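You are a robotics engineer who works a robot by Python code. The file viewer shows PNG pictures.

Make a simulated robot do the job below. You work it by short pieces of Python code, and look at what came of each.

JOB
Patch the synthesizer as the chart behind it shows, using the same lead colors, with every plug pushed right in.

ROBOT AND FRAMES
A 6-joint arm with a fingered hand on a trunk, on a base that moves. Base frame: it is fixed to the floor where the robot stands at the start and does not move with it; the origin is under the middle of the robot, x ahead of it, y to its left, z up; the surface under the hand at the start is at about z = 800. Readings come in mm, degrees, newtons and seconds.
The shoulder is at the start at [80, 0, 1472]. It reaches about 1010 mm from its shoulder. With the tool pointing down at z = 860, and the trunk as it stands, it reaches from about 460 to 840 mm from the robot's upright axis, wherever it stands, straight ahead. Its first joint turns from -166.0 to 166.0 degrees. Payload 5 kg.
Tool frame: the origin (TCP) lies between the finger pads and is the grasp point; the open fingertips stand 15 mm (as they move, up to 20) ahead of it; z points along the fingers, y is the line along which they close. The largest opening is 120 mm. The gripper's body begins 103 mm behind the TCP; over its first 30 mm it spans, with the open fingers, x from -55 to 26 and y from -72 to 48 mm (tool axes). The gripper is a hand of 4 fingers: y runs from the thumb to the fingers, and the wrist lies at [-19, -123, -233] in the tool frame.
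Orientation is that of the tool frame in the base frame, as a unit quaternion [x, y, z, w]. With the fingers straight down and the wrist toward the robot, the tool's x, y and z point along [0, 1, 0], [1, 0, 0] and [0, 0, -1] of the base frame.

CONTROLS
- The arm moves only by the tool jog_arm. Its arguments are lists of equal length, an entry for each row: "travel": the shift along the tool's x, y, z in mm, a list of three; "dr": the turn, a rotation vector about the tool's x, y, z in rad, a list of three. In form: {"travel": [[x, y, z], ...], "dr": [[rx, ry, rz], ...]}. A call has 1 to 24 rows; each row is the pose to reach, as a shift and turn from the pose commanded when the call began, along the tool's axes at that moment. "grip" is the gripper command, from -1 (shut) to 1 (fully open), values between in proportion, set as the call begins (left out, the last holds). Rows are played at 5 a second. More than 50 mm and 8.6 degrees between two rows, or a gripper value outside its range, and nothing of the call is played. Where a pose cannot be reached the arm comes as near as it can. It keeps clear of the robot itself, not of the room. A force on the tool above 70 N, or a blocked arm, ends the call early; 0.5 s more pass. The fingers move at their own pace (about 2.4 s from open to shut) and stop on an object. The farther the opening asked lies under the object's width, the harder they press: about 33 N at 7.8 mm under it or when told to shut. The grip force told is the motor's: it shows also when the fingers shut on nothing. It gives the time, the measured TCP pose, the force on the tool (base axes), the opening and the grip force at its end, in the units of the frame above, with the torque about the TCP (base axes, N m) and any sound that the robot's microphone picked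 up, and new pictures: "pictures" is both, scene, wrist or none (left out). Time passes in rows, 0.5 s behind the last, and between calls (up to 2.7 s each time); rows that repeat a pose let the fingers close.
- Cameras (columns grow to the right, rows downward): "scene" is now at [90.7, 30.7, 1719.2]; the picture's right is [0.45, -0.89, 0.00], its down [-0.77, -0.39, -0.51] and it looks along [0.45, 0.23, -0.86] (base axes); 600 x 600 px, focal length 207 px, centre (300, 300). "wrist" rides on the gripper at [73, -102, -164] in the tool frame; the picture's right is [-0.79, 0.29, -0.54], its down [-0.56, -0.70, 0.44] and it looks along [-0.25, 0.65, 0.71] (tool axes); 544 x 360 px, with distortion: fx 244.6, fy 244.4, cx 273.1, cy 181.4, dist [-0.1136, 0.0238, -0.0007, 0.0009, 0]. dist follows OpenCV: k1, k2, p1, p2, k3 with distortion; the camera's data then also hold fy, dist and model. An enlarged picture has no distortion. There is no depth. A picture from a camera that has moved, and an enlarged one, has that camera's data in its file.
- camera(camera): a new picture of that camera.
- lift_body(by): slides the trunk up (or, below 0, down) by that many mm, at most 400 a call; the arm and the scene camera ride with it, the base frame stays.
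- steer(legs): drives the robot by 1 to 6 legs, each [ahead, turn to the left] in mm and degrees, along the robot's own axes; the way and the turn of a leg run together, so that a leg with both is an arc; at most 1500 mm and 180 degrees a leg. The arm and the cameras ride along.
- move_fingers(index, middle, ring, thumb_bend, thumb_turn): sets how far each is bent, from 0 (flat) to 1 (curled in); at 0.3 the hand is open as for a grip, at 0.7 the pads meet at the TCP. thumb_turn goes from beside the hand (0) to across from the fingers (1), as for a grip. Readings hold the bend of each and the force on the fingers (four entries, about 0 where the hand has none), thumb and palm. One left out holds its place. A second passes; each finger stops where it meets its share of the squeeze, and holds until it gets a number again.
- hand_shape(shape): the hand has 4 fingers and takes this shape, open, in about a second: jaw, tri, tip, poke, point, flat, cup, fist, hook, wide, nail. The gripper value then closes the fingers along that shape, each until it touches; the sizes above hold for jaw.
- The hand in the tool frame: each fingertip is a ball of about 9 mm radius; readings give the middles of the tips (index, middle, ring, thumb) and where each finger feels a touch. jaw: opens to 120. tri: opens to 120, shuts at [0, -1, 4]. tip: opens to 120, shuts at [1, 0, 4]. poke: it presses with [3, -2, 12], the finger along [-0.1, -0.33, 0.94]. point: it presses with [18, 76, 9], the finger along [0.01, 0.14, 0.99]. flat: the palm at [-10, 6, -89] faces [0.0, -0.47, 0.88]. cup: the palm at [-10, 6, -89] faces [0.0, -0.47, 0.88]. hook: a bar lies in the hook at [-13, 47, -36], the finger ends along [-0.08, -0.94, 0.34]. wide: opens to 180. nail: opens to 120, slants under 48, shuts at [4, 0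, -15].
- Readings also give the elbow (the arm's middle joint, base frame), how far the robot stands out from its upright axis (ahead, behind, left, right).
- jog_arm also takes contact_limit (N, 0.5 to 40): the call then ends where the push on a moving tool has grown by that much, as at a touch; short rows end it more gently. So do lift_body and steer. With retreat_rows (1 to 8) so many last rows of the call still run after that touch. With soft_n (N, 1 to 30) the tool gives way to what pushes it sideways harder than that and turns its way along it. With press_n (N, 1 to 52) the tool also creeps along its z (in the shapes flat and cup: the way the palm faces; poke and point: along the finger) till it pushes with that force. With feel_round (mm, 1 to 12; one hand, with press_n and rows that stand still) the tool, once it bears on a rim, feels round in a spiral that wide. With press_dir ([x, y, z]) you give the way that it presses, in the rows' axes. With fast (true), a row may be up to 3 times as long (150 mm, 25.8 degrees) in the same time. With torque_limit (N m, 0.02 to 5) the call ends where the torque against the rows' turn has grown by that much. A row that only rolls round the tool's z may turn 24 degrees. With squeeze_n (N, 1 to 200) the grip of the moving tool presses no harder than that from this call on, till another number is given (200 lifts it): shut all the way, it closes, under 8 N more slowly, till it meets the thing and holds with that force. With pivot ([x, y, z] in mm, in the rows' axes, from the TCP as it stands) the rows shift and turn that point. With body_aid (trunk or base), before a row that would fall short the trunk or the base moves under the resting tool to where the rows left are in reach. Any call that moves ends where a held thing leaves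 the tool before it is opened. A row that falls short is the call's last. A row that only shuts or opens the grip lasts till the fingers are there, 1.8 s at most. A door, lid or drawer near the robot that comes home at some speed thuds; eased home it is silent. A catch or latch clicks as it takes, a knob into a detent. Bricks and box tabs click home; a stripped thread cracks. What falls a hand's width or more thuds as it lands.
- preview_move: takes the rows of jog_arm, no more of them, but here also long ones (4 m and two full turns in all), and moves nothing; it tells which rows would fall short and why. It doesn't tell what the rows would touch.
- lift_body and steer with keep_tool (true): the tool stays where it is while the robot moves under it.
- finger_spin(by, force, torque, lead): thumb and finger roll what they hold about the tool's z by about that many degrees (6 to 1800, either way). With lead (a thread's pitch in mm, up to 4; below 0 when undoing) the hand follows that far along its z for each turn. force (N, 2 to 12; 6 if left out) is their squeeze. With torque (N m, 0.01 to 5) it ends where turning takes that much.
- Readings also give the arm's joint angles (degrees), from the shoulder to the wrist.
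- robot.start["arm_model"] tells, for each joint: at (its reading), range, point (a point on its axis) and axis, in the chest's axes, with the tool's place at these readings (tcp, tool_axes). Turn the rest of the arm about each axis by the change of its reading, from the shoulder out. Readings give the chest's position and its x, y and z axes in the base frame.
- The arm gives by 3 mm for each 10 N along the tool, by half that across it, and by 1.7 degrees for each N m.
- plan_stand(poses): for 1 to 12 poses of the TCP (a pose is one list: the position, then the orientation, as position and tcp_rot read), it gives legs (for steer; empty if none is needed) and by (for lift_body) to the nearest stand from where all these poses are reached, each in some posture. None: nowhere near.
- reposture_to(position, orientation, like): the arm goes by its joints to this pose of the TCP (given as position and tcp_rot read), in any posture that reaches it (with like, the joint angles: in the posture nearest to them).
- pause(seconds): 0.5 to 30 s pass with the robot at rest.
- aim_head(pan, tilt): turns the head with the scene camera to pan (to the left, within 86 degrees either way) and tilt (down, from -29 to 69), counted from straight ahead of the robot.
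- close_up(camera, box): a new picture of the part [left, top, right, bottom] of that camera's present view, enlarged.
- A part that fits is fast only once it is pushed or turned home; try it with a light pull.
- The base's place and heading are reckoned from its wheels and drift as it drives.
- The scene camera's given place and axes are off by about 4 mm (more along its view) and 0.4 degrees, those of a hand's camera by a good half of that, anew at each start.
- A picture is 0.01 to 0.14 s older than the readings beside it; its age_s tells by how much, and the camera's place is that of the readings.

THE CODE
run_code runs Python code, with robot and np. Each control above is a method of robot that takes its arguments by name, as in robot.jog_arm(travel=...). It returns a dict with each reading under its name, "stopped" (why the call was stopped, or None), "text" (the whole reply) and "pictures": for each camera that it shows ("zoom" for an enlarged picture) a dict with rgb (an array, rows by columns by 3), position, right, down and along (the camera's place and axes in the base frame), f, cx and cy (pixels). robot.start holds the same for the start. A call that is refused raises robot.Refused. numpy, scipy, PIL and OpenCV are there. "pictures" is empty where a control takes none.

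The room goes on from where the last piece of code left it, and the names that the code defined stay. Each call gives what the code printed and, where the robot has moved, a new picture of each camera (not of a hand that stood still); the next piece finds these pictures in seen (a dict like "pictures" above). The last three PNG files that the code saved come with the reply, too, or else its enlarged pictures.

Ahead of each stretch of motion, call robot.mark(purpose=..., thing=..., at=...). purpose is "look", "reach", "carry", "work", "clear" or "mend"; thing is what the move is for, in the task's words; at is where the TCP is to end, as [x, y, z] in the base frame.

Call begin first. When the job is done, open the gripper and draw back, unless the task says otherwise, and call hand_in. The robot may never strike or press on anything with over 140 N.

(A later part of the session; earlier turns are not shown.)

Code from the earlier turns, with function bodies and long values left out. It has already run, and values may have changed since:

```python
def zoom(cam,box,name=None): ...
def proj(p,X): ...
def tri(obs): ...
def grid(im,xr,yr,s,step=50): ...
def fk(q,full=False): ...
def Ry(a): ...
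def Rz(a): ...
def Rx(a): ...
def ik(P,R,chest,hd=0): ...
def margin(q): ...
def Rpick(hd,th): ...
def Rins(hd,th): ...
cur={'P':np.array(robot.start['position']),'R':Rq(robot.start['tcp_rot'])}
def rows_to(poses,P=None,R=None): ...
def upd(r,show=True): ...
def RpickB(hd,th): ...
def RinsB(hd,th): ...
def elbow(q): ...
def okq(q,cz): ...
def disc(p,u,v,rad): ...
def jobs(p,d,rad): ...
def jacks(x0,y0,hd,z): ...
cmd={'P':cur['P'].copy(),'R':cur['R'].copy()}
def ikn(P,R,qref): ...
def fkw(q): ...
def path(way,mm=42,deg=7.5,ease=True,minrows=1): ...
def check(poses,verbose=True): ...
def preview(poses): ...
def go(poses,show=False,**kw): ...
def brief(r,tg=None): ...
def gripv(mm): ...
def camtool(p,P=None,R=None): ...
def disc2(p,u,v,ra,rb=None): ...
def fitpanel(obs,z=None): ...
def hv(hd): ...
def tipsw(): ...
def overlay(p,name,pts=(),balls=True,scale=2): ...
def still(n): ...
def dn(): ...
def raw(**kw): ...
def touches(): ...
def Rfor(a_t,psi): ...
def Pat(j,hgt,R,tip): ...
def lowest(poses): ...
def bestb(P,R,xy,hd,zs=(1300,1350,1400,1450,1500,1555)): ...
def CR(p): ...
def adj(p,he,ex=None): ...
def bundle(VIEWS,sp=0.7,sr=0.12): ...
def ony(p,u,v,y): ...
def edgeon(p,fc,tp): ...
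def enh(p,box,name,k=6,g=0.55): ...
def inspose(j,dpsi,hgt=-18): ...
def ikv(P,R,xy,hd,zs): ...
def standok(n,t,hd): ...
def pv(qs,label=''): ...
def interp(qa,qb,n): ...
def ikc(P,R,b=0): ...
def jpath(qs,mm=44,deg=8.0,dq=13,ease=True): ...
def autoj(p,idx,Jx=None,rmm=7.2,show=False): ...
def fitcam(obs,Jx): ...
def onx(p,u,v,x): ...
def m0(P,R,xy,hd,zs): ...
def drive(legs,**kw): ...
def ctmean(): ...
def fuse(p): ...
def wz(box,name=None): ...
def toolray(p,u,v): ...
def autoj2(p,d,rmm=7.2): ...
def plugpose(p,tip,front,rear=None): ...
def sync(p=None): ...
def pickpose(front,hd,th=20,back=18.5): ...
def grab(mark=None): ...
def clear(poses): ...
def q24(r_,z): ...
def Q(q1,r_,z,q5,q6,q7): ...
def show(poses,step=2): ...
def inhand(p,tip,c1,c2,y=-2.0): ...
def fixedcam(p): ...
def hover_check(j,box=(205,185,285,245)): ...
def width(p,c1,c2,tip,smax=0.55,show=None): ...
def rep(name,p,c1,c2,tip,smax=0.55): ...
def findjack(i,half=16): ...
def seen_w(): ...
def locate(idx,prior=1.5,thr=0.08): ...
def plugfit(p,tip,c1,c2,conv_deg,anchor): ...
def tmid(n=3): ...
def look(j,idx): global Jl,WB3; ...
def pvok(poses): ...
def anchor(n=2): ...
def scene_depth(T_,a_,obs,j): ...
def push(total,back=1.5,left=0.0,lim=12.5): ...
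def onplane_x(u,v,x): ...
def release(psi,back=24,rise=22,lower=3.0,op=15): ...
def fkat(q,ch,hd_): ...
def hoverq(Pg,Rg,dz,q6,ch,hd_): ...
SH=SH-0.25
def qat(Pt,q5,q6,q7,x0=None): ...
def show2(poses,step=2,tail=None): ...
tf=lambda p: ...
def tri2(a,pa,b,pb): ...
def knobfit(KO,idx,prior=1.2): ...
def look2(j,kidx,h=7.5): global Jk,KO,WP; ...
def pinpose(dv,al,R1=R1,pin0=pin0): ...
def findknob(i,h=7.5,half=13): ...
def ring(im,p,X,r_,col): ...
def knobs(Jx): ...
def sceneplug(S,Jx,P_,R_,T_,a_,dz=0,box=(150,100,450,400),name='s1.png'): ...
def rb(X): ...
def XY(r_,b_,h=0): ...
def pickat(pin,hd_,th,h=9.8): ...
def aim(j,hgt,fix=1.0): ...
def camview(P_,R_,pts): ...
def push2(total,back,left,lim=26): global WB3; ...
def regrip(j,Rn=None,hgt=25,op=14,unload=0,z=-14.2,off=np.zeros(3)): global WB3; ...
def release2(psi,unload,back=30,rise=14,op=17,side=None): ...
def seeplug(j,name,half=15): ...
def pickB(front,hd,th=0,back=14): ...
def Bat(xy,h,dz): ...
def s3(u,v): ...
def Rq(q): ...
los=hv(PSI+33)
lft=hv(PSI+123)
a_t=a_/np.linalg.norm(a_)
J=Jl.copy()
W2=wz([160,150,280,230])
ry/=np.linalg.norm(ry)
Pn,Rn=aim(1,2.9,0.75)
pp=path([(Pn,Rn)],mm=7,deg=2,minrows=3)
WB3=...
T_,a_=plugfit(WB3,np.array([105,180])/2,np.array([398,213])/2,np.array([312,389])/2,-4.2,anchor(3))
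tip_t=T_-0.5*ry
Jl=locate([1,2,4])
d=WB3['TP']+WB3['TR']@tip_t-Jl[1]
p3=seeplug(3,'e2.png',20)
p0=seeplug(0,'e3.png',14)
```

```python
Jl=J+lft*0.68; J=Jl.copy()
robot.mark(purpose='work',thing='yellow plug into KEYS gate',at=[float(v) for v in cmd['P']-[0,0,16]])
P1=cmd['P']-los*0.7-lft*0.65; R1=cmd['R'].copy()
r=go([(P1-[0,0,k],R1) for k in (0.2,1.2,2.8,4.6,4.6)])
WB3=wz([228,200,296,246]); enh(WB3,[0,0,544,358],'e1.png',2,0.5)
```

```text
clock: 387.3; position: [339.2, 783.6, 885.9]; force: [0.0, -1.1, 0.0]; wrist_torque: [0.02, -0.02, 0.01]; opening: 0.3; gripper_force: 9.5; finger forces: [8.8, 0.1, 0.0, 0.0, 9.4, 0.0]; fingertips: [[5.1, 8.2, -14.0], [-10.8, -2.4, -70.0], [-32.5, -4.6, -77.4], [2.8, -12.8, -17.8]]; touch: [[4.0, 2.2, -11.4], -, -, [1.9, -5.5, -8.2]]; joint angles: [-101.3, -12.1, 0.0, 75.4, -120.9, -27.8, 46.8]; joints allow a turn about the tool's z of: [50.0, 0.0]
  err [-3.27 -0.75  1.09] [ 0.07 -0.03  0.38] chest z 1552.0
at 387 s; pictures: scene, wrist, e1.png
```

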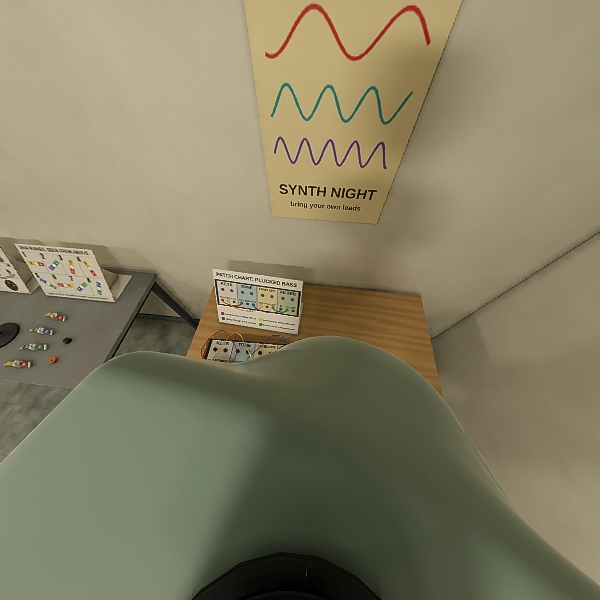

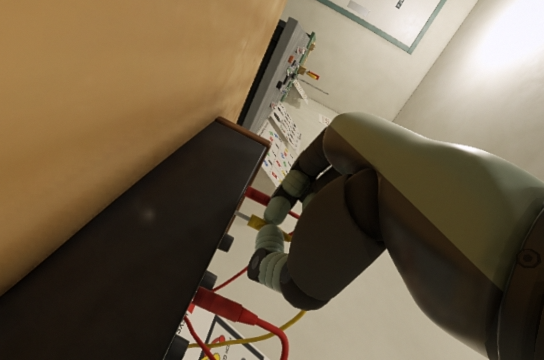

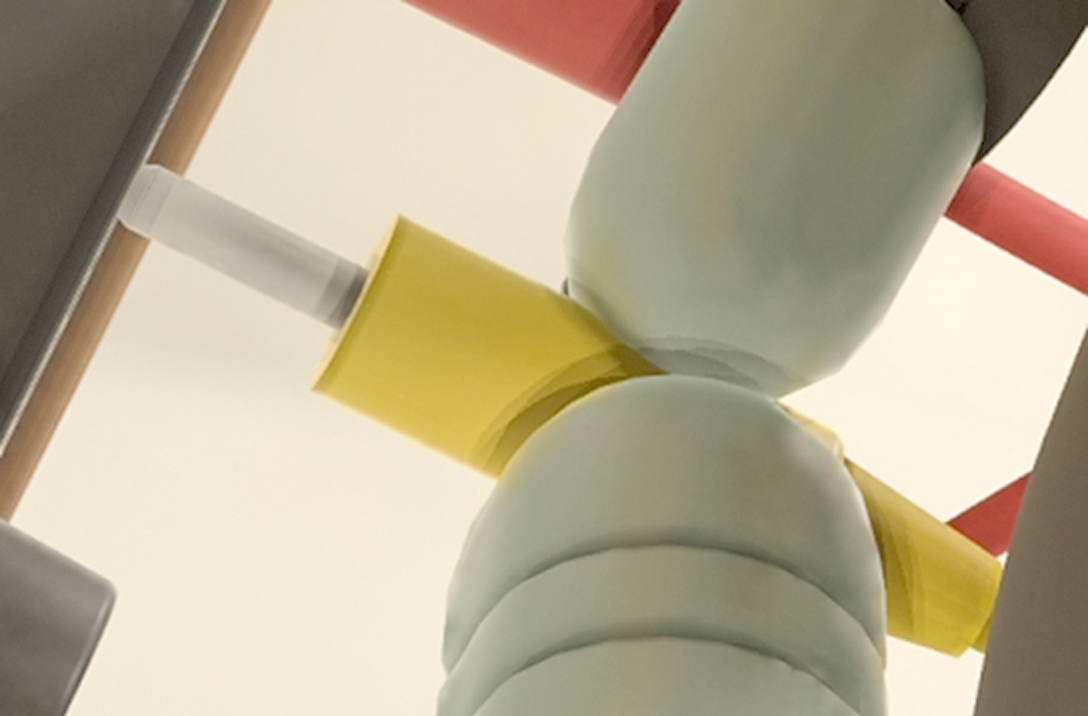

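```python
P1=cmd['P'].copy(); R1=cmd['R'].copy()
r=go([(P1-[0,0,k],R1) for k in (1.6,3.2,4.8,6.5,6.5)])
WB3=wz([228,200,296,246]); enh(WB3,[0,0,544,358],'e1.png',2,0.5)
print(WB3['TP']-cmd['P'])
for dp in (17,19):
  for av in ([0.915,-0.115,0.385],[0.93,-0.05,0.36]):
    Rn=Rfor(av,SH+dp); Pn=J[1]+[0,0,25]-Rn@np.array([3.4,-2,-14.2]); print(dp,np.round(ikn(Pn,Rn,cur['q'])),np.round(ikn(Pn-[0,0,14],Rn,cur['q'])),'plug0',np.round(Rn.T@(J[0]+[0,0,25]-Pn),1),'plug3',np.round(Rn.T@(J[3]+[0,0,30]-Pn)),'cam',np.round(Pn+Rn@np.array([73,-102,-164.])))
```

```text
clock: 388.8; position: [338.9, 783.5, 880.3]; force: [0.2, -0.8, -0.4]; wrist_torque: [0.08, -0.02, 0.03]; opening: 0.2; gripper_force: 20.3; finger forces: [17.6, 0.0, 0.0, 0.0, 18.3, 0.1]; fingertips: [[7.2, 9.0, -12.9], [-10.8, -2.4, -70.0], [-32.5, -4.6, -77.4], [3.3, -11.6, -17.5]]; touch: [[6.7, 2.9, -9.2], -, -, [4.0, -6.0, -9.4]]; joint angles: [-101.4, -11.5, 0.0, 73.6, -122.7, -28.5, 49.1]; joints allow a turn about the tool's z of: [50.0, 0.0]
  err [-3.57 -0.85  1.99] [0.16 0.16 0.2 ] chest z 1551.9
[-3.09 -0.92  1.12]
17 [ -96.  -13.    0.   78. -122.  -19.   57.] [ -96.  -12.    0.   75. -128.  -20.   63.] plug0 [ 3.  28.4 -4.1] plug3 [ -0. -71. -39.] cam [253. 601. 861.]
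17 [ -98.  -13.    0.   79. -113.  -20.   45.] [ -98.  -12.    0.   75. -120.  -21.   52.] plug0 [ 1.5 28.5 -4.9] plug3 [  3. -71. -37.] cam [253. 601. 863.]
19 [ -94.  -13.    0.   79. -130.  -16.   64.] [ -94.  -12.    0.   75. -137.  -18.   70.] plug0 [ 2.6 28.  -3.2] plug3 [  1. -70. -41.] cam [259. 599. 861.]
19 [ -96.  -13.    0.   79. -120.  -17.   50.] [ -96.  -12.    0.   75. -127.  -18.   57.] plug0 [ 1.1 28.2 -3.9] plug3 [  4. -71. -40.] cam [259. 598. 863.]
at 389 s; pictures: scene, wrist, e1.png
```

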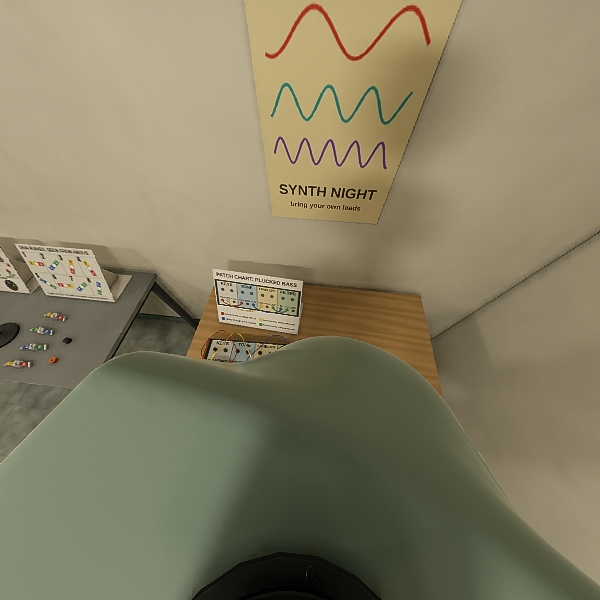

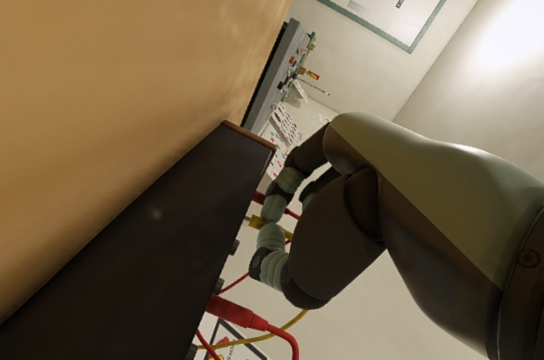

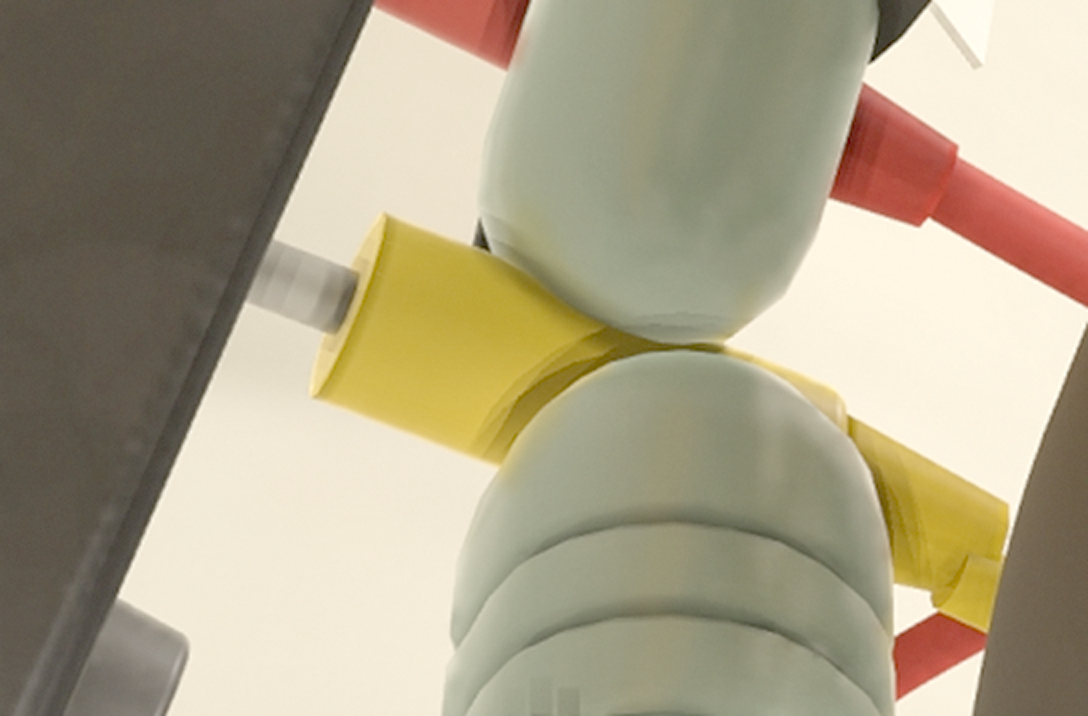

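```python
WB3=wz([222,180,324,248]); enh(WB3,[0,0,544,362],'e1.png',2,0.5)
W2=wz([180,110,400,256]); enh(W2,[0,0,544,362],'e2.png',2,0.5)
SZ=zoom('scene',[195,325,265,370]); enh(SZ,[0,100,600,500],'e3.png',2,0.7)
```

```text
at 389 s; pictures: e1.png, e2.png, e3.png
```

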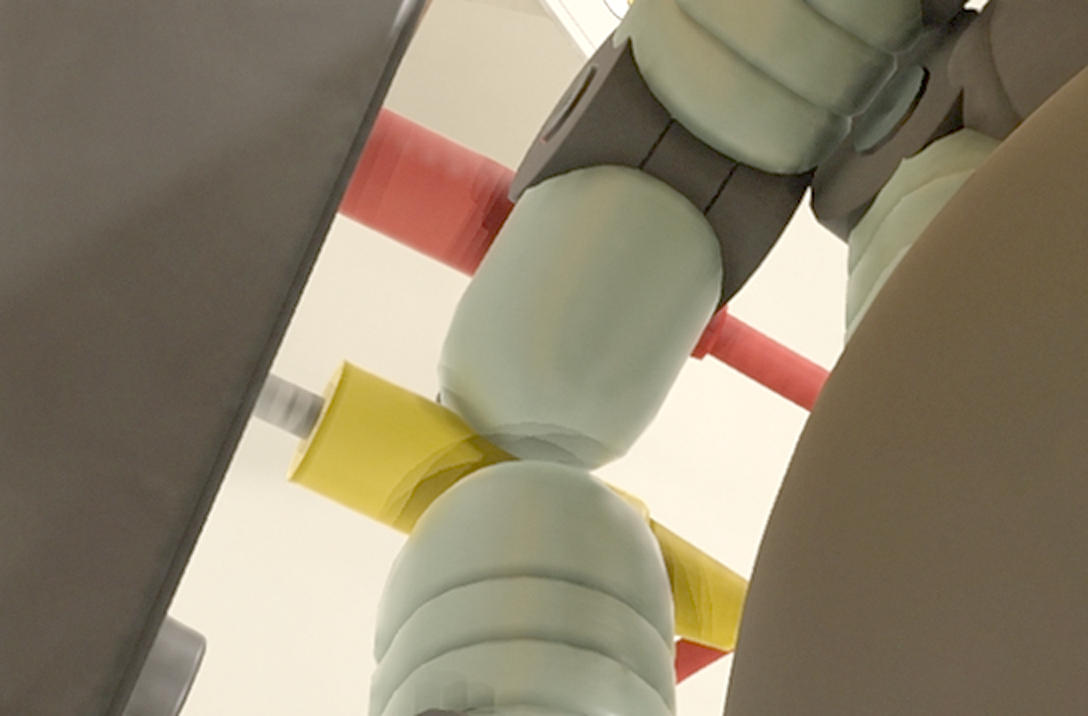

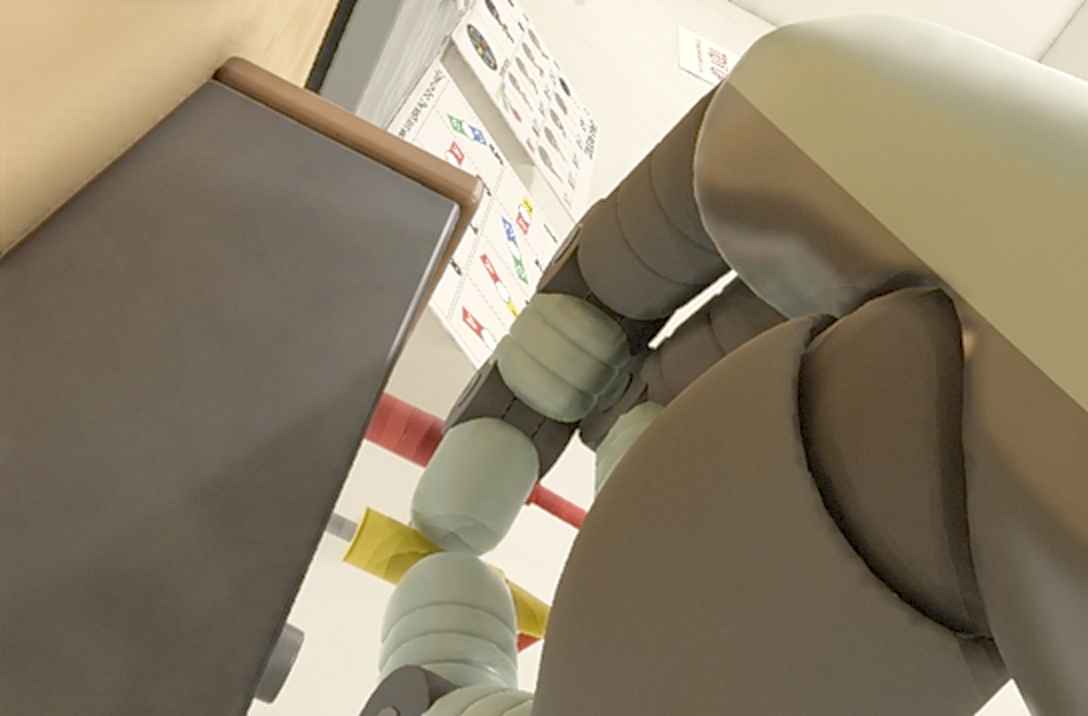

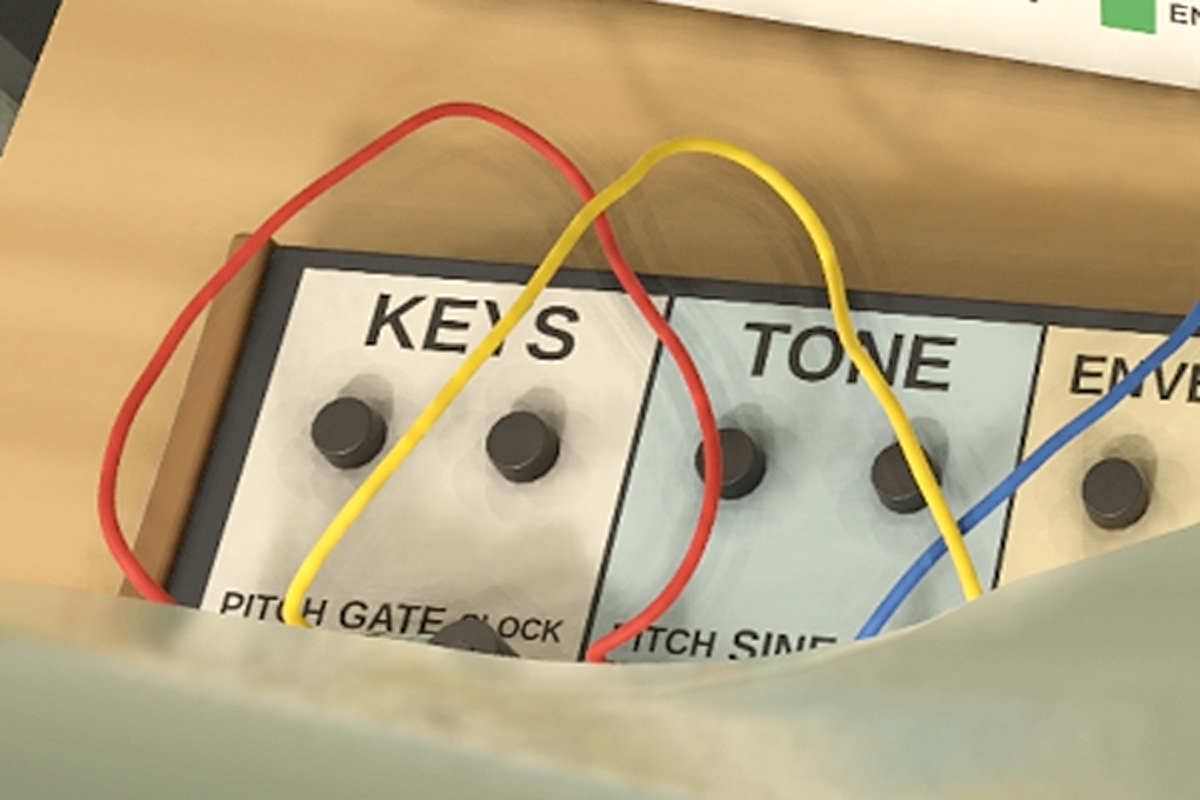

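```python
PSI=SH+18; los=hv(PSI+33); lft=hv(PSI+123)
regrip(1,Rfor([0.915,-0.115,0.385],PSI),op=13.5,unload=0.3,z=-13.7,off=np.array([-2.5,-0.9,1.1])+lft*1.2)
```

```text
shift [ 3.48  2.36 -2.63]
clock: 391.7; position: [344.0, 784.7, 877.7]; force: [-0.4, -0.4, 0.2]; wrist_torque: [-0.04, 0.0, 0.01]; opening: 14.4; gripper_force: 0.1; finger forces: [0.1, 0.0, 0.0, 0.0, 0.0, 0.0]; fingertips: [[5.1, 16.0, -15.4], [-11.8, -4.5, -55.7], [-32.6, -8.2, -65.7], [3.5, -17.4, -17.6]]; joint angles: [-94.8, -13.5, 0.0, 78.9, -127.7, -16.8, 61.7]; joints allow a turn about the tool's z of: [70.0, 0.0]
  err [-1.96 -2.02  1.72] [ 0.11 -0.    0.3 ] chest z 1551.9
axis in tool [  4.15  -0.1  -13.76]
at 392 s; pictures: scene, wrist, e1.png
```

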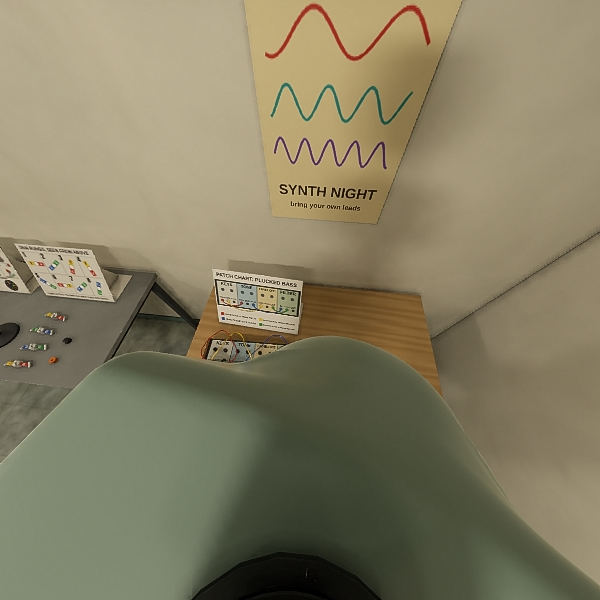

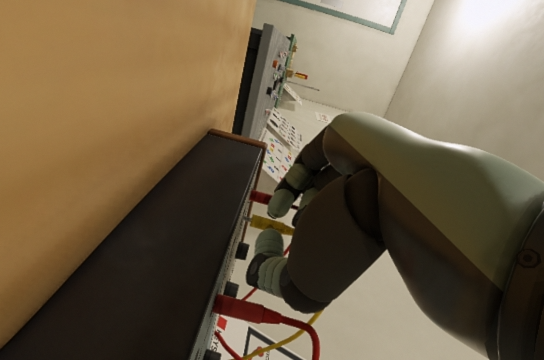

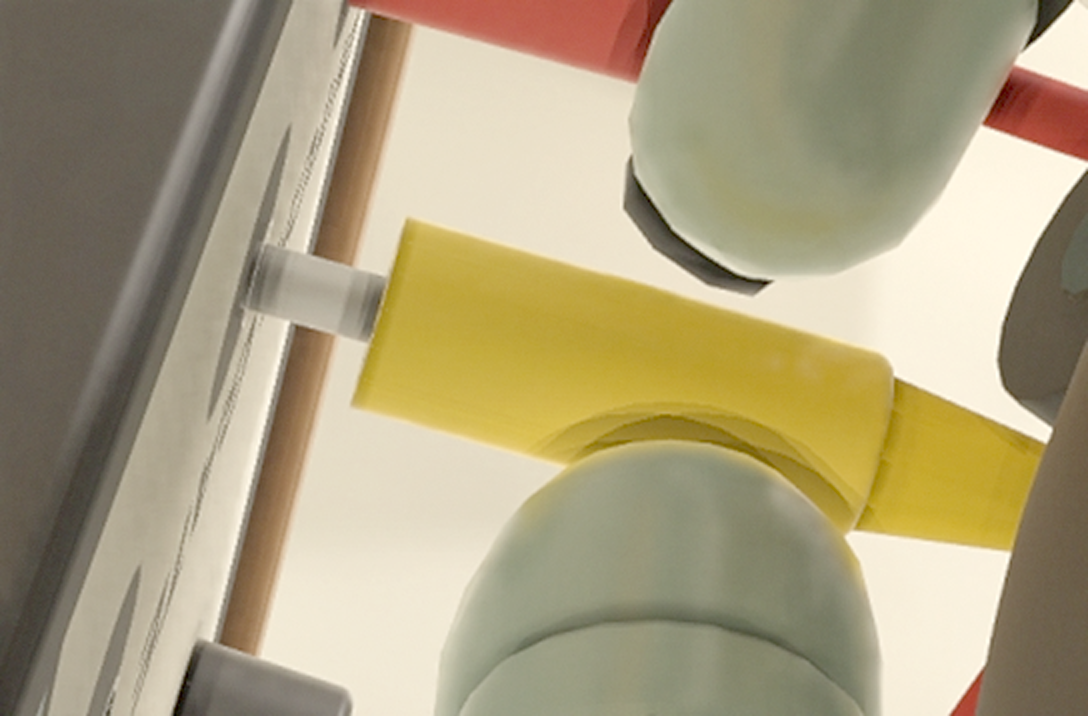

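```python
P1=cmd['P']-lft*0.8; R1=cmd['R'].copy()
r=go([(P1,R1)]*5,grip=-1,squeeze_n=26)
WB3=wz([228,200,296,246]); enh(WB3,[0,0,544,358],'e1.png',2,0.5)
```

```text
clock: 393.5; position: [344.4, 785.6, 879.0]; force: [-0.6, 0.8, 0.7]; mean force: [-0.67, 1.09, 0.11]; wrist_torque: [0.03, 0.0, 0.02]; opening: 4.3; gripper_force: 25.7; finger forces: [21.1, 0.1, 0.0, 0.1, 20.1, 0.1]; fingertips: [[6.4, 10.6, -14.9], [-11.2, -4.4, -66.6], [-33.7, -6.8, -75.4], [3.5, -10.9, -18.2]]; touch: [[6.2, 4.8, -15.3], -, -, [3.7, -5.0, -16.4]]; joint angles: [-94.7, -13.4, 0.0, 79.0, -127.9, -16.6, 61.8]; joints allow a turn about the tool's z of: [70.0, 0.0]
  err [-2.3  -0.83  3.02] [ 0.07 -0.    0.15] chest z 1552.0
at 394 s; pictures: scene, wrist, e1.png
```

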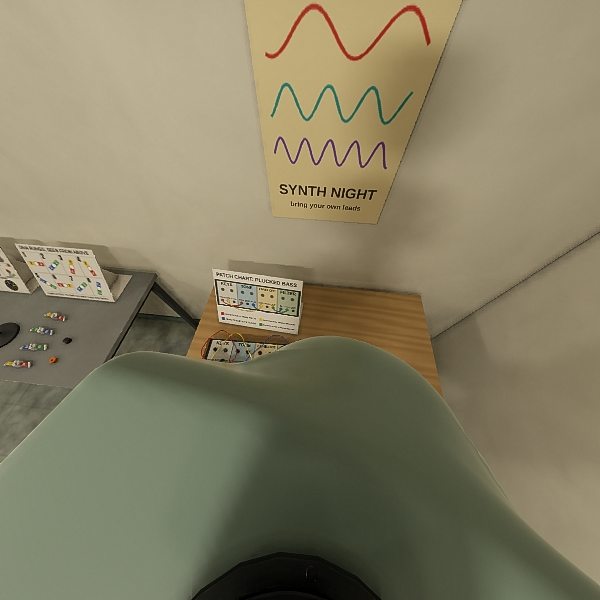

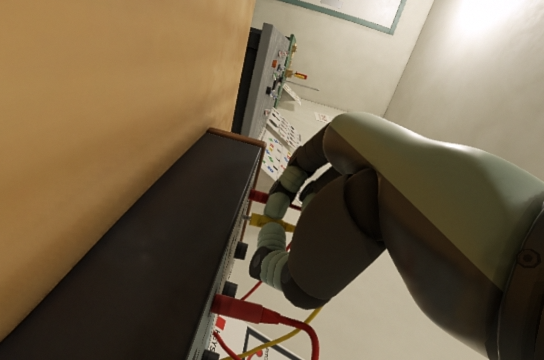

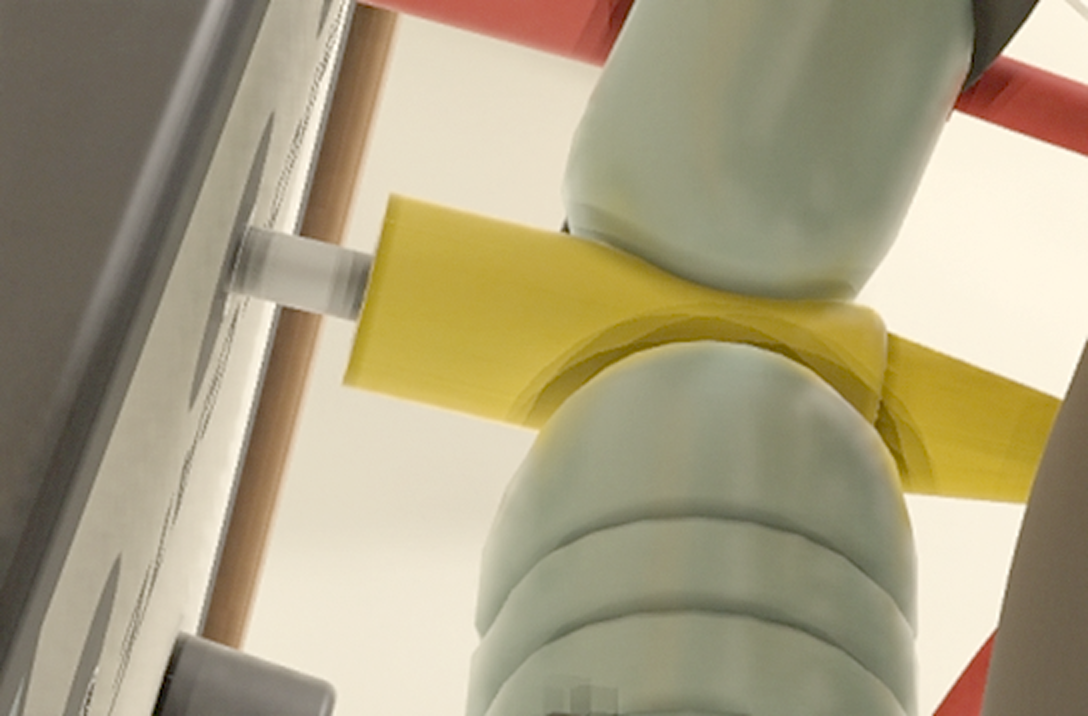

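```python
r=push2(13.0,1.0,-3.0,lim=26)
```

```text
clock: 395.4; position: [345.2, 785.0, 869.1]; force: [-1.2, -0.1, 13.7]; wrist_torque: [-0.04, 0.24, 0.01]; opening: 4.4; gripper_force: 26.0; finger forces: [23.2, 0.0, 0.0, 0.1, 22.2, 0.0]; fingertips: [[6.4, 10.6, -14.9], [-11.2, -3.1, -69.0], [-32.6, -5.4, -78.6], [1.9, -10.8, -18.1]]; touch: [[6.2, 4.8, -15.5], -, -, [2.9, -4.6, -15.1]]; joint angles: [-94.4, -12.7, 0.0, 76.4, -133.5, -17.8, 67.8]; joints allow a turn about the tool's z of: [60.0, 0.0]; heard: snap
  err [-3.93  0.6   6.12] [0.47 0.12 0.14] chest z 1550.9
at 395 s; pictures: scene, wrist, e1.png
```

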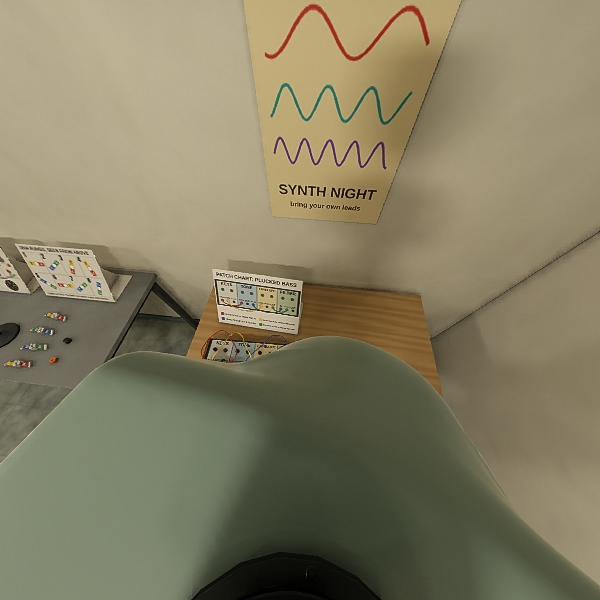

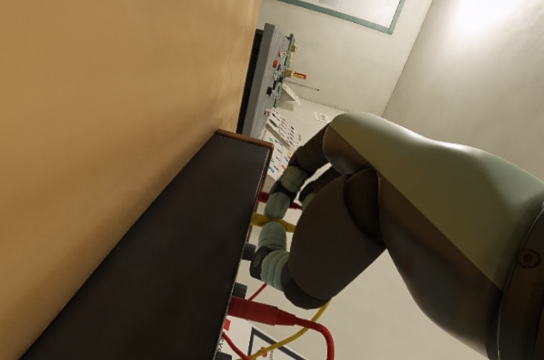

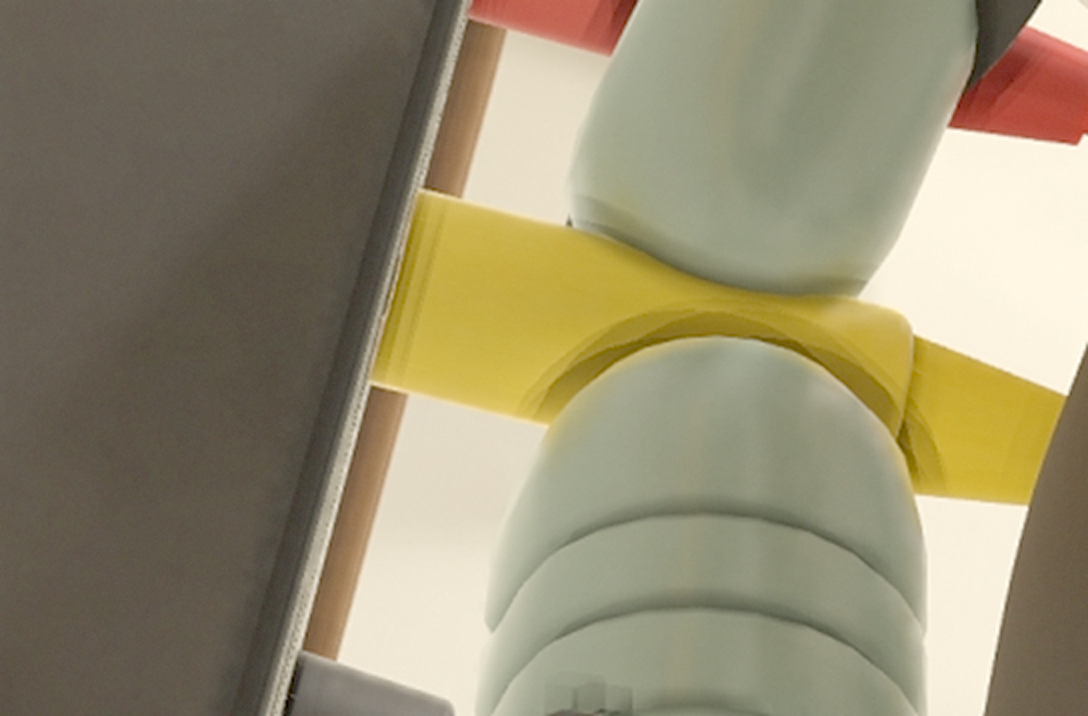

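```python
P1=cmd['P'].copy(); R1=cmd['R'].copy(); dv=lft*2.0+los*0.7
r=go([(P1+dv*k/8.2+[0,0,k],R1) for k in (2.5,5.5,7.4,8.2,8.2,8.2)])
WB3=wz([228,200,296,246]); enh(WB3,[0,0,544,358],'e1.png',2,0.5)
```

```text
clock: 396.7; position: [344.2, 786.2, 871.9]; force: [-0.8, -1.0, -0.1]; mean force: [0.36, 0.35, -0.11]; wrist_torque: [0.04, 0.01, -0.02]; opening: 3.9; gripper_force: 25.9; finger forces: [20.9, 0.0, 0.1, 0.1, 21.5, 0.1]; fingertips: [[6.4, 10.6, -14.9], [-11.2, -3.1, -69.0], [-32.6, -5.4, -78.6], [4.1, -11.2, -16.7]]; touch: [[5.6, 5.2, -14.8], -, -, [4.6, -5.2, -14.1]]; joint angles: [-94.7, -13.1, 0.0, 77.5, -130.4, -17.3, 64.4]; joints allow a turn about the tool's z of: [60.0, 0.0]
  err [-3.32  0.42  0.72] [ 0.07 -0.    0.15] chest z 1552.0
at 397 s; pictures: scene, wrist, e1.png
```

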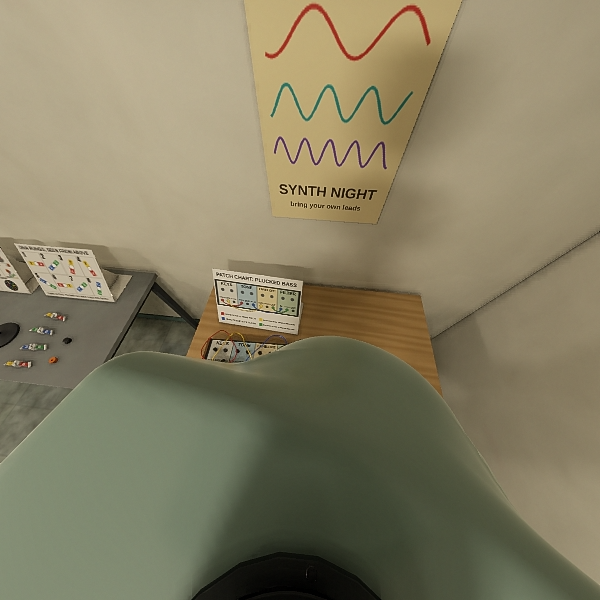

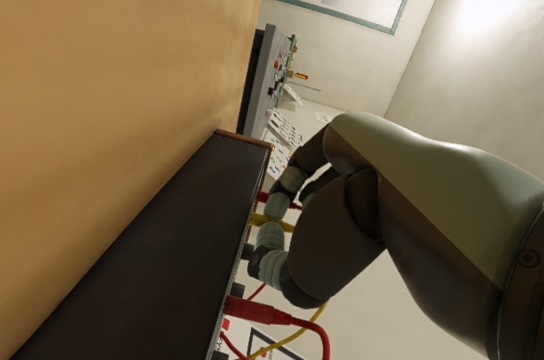

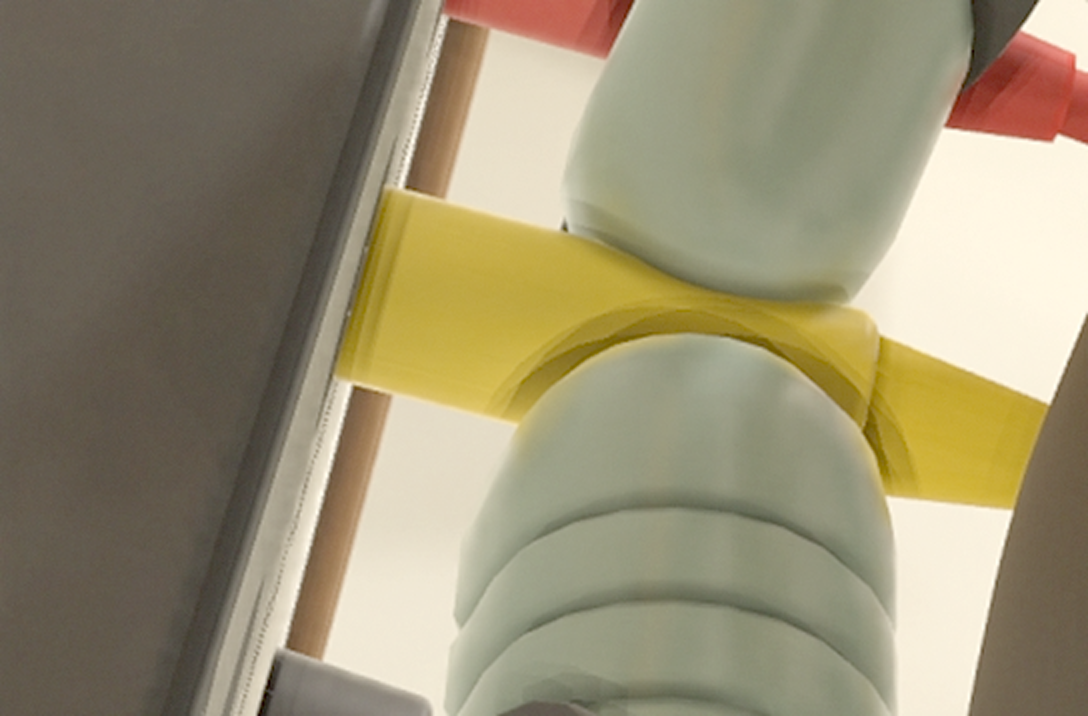

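```python
P1=cmd['P'].copy(); R1=cmd['R'].copy()
r=go([(P1+[0,0,1.2],R1)]*3)
WB3=wz([228,200,296,246]); enh(WB3,[0,0,544,358],'e1.png',2,0.5)
```

```text
clock: 398.2; position: [344.9, 783.7, 872.7]; force: [0.9, -1.7, -1.4]; mean force: [0.43, -0.6, -0.2]; wrist_torque: [0.06, -0.18, 0.03]; opening: 3.9; gripper_force: 25.2; finger forces: [21.5, 0.0, 0.0, 0.1, 22.8, 0.0]; fingertips: [[6.4, 10.6, -14.9], [-11.2, -3.1, -69.0], [-32.6, -5.4, -78.6], [4.8, -12.1, -16.9]]; touch: [[6.0, 3.9, -14.4], -, -, [6.1, -5.4, -15.0]]; joint angles: [-94.6, -13.2, 0.0, 77.9, -130.1, -17.1, 63.9]; joints allow a turn about the tool's z of: [70.0, 0.0]
  err [-2.62 -2.08  0.32] [-0.03 -0.21  0.18] chest z 1552.0
at 398 s; pictures: scene, wrist, e1.png
```

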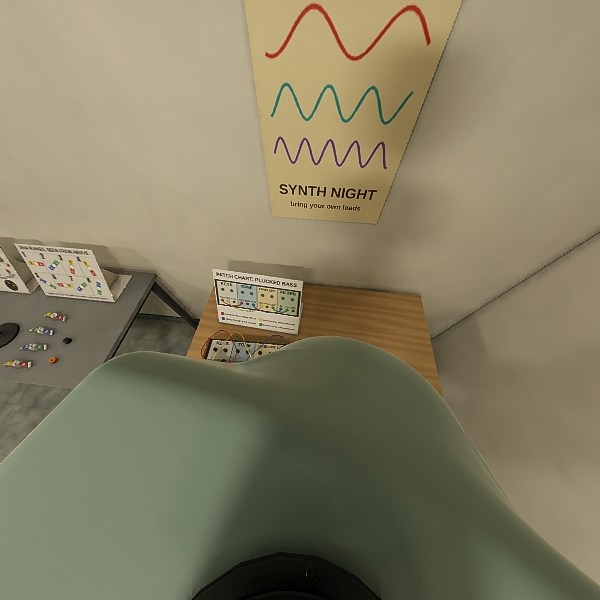

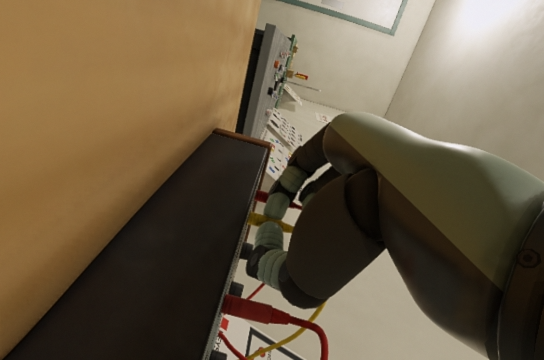

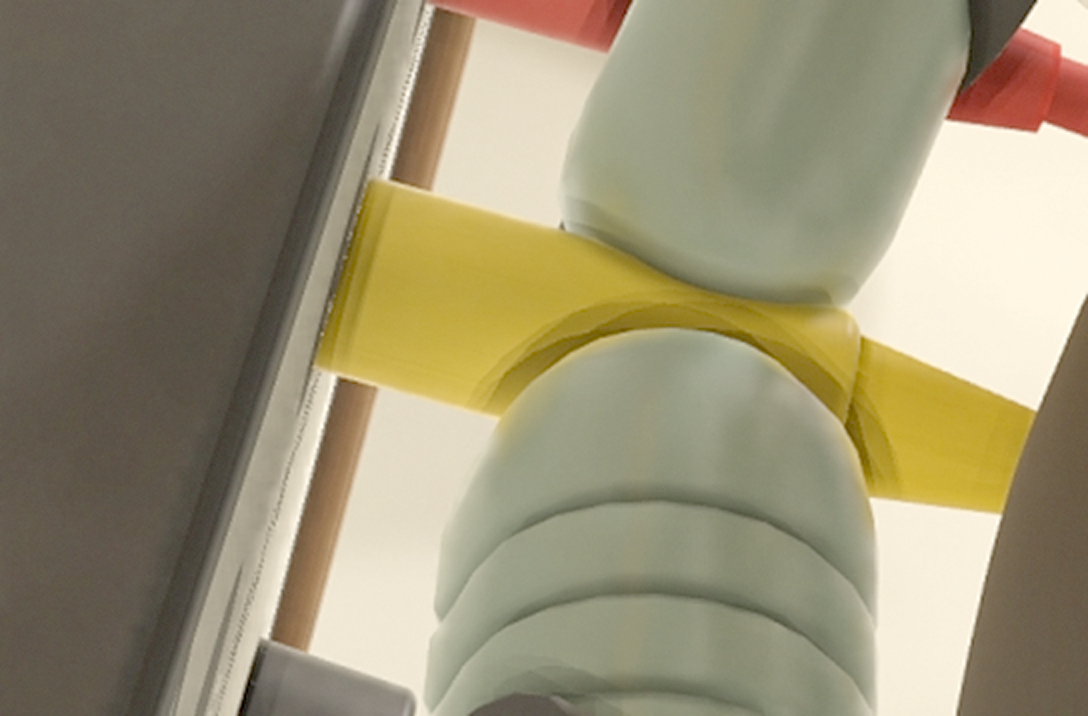

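```python
robot.mark(purpose='clear',thing='yellow plug in KEYS gate',at=[float(v) for v in cmd['P']-hv(PSI)*30+[0,0,12]])
r=release2(PSI,-1.2,back=30,rise=12,op=14)
seeplug(1,'e1.png',12); seeplug(0,'e2.png',12); seeplug(3,'e3.png',16)
```

```text
clock: 399.8; position: [320.2, 766.3, 885.4]; force: [-0.6, -0.7, 0.1]; wrist_torque: [0.0, 0.01, -0.02]; opening: 13.9; gripper_force: 0.2; finger forces: [0.0, 0.0, 0.0, 0.1, 0.0, 0.0]; fingertips: [[5.4, 16.5, -14.5], [-11.5, -4.8, -56.4], [-32.3, -8.4, -68.7], [3.4, -16.7, -16.2]]; joint angles: [-101.0, -16.2, 0.0, 82.7, -114.2, -21.1, 50.1]; joints allow a turn about the tool's z of: [80.0, 0.0]
  err [-2.95 -1.99  2.22] [ 0.07 -0.    0.15] chest z 1552.1
1 [237.26 233.28]
0 [244.72 211.05]
3 [211.5  311.07]
at 400 s; pictures: scene, wrist, e1.png, e2.png, e3.png
```

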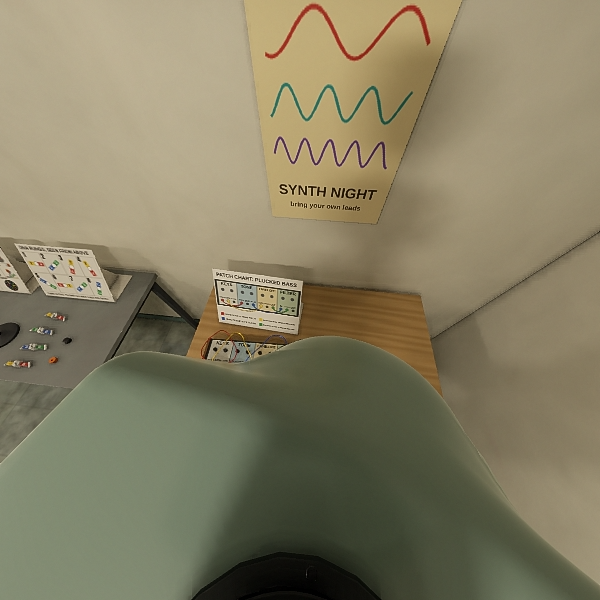

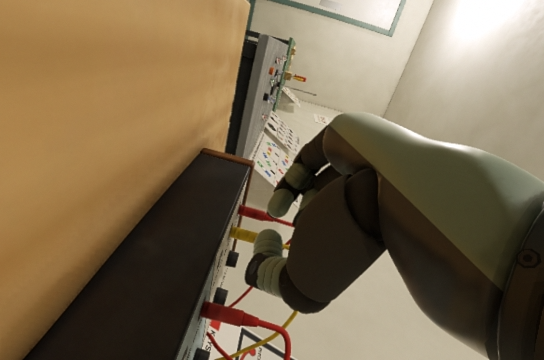

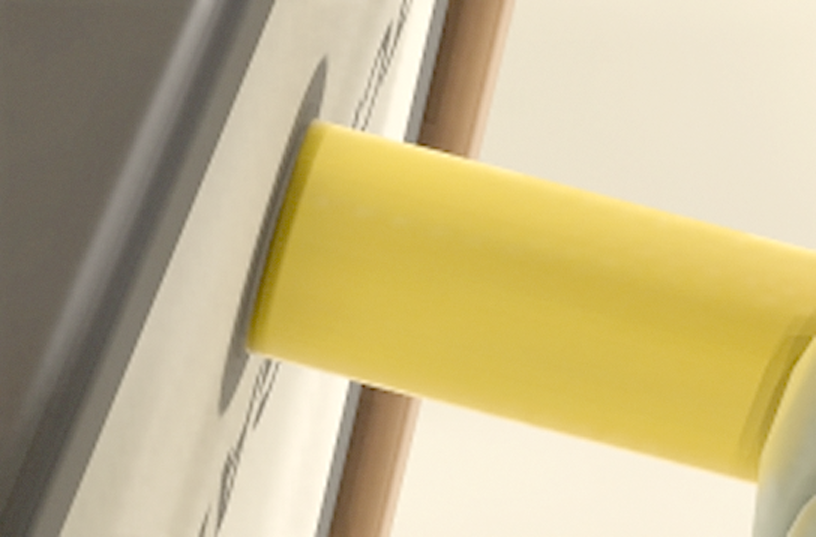

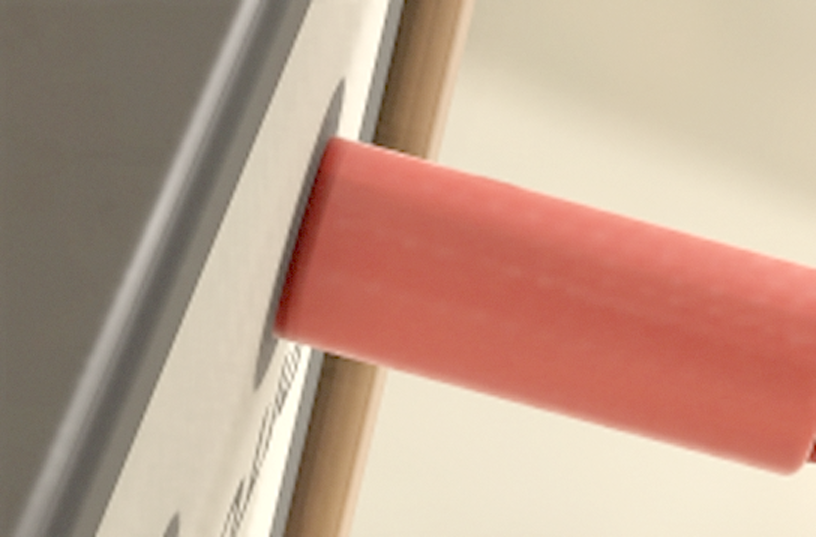

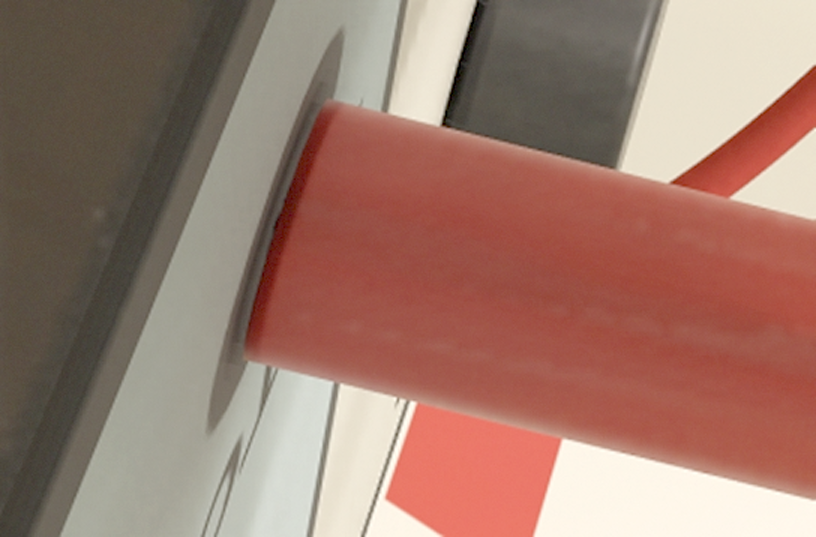

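```python
idx=[0,1,3,5,6,8,9,10]
for P_,psi,th in [((280,665,960),SH-22,25),((270,680,975),SH-28,28),((285,650,975),SH-18,30),((265,700,985),SH-35,30)]:
    R_=Rfor([np.cos(np.radians(th)),0,np.sin(np.radians(th))],psi); q=ikn(np.array(P_,float),R_,cur['q'])
    print(P_,np.round(q[[0,1,3,4,5,6]]),round(okq(q,1552)),'cam',np.round(P_+R_@np.array([73,-102,-164.])),camview(np.array(P_,float),R_,[J[i] for i in idx]),end=' '); clear([(np.array(P_,float),R_)])
```

```text
(280, 665, 960) [-133.  -10.   95.  -70.  -91.   21.] 22 cam [ 93. 577. 963.] [(224, 127), (214, 147), (190, 198), (165, 250), (147, 288), (115, 356), (91, 406), (70, 449)] clearance chart 322 synth 92 table 125
(270, 680, 975) [-131.   -5.   95.  -68.  -95.   20.] 18 cam [ 76. 612. 988.] [(211, 130), (202, 152), (180, 205), (159, 257), (144, 293), (119, 355), (101, 398), (87, 433)] clearance chart 335 synth 109 table 141
(285, 650, 975) [-133.  -16.  105.  -66.  -87.   19.] 28 cam [106. 549. 994.] [(220, 128), (211, 146), (188, 194), (164, 243), (147, 280), (114, 347), (90, 398), (68, 443)] clearance chart 331 synth 107 table 141
(265, 700, 985) [-128.    1.   91.  -66. -100.   21.] 13 cam [  64.  656. 1004.] [(199, 134), (191, 158), (173, 213), (156, 264), (145, 298), (126, 354), (114, 391), (104, 420)] clearance chart 340 synth 117 table 151
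at 400 s; pictures: none, as the robot has not moved
```

```python
th=27; Rf=Rfor([np.cos(np.radians(th)),0,np.sin(np.radians(th))],SH-30); Pf=np.array([278.,610,975])
qf=ikn(Pf,Rf,cur['q']); print(np.round(qf),okq(qf,1552),camview(Pf,Rf,[J[i] for i in idx]))
q1=qat([292,735,925],-96,-36,36)
ps=jpath([q1,qf],mm=34,deg=7); ps=ps+[ps[-1]]; show2(ps,2); clear(ps)
for P_,R_ in ps[::2]: print(np.round(P_+R_@np.array([73,-102,-164.])),round((P_-J[3])@hv(SH)),end=' ')
print(); ok=pvok(ps)
```

```text
[-137.  -12.    0.  101.  -68. -103.   24.] 11.710718852221419 [(231, 86), (223, 106), (204, 154), (186, 199), (174, 230), (153, 282), (139, 317), (127, 346)]
0 [314. 762. 894.] [-103.  -17.   84. -111.  -24.   48.] m 22 plug hd 180 dip 78 g [ 0.92 -0.12  0.37] W [223. 530. 984.]
2 [291. 729. 933.] [-118.  -21.   93.  -92.  -42.   34.] m 28 plug hd 167 dip 77 g [ 0.91 -0.15  0.37] W [ 175.  507. 1019.]
4 [288. 690. 942.] [-128.  -20.   98.  -78.  -64.   28.] m 31 plug hd 170 dip 75 g [ 0.89 -0.12  0.43] W [ 133.  503. 1046.]
6 [286. 649. 949.] [-134.  -17.  100.  -71.  -83.   25.] m 30 plug hd 175 dip 75 g [ 0.88 -0.04  0.46] W [  98.  508. 1069.]
8 [280. 617. 968.] [-137.  -13.  101.  -68.  -99.   24.] m 16 plug hd 171 dip 75 g [ 0.89 -0.    0.46] W [  65.  526. 1092.]
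10 [278. 610. 975.] [-137.  -12.  101.  -68. -103.   24.] m 12 plug hd 168 dip 75 g [ 0.89 -0.    0.45] W [  58.  532. 1098.]
clearance chart 241 synth 5 table 44
[226. 575. 875.] -22 [182. 554. 912.] -54 [144. 542. 936.] -68 [114. 535. 956.] -82 [ 87. 544. 978.] -98 [ 81. 549. 984.] -102 
would fall short: row 5, 6, 7, 8, 9, 10, 11 (row 5: the arm would meet the robot's body; short by 18.0 mm and 6.0 degrees; no clear posture reaches the last pose from here; it does with the base -100.0 mm ahead and 0.0 to the left; it does with the tool turned by [-5.0, 23.0, -19.0] degrees about the base axes; with body_aid the robot looks for a place from which the rows are in reach)
at 400 s; pictures: scene, wrist
```

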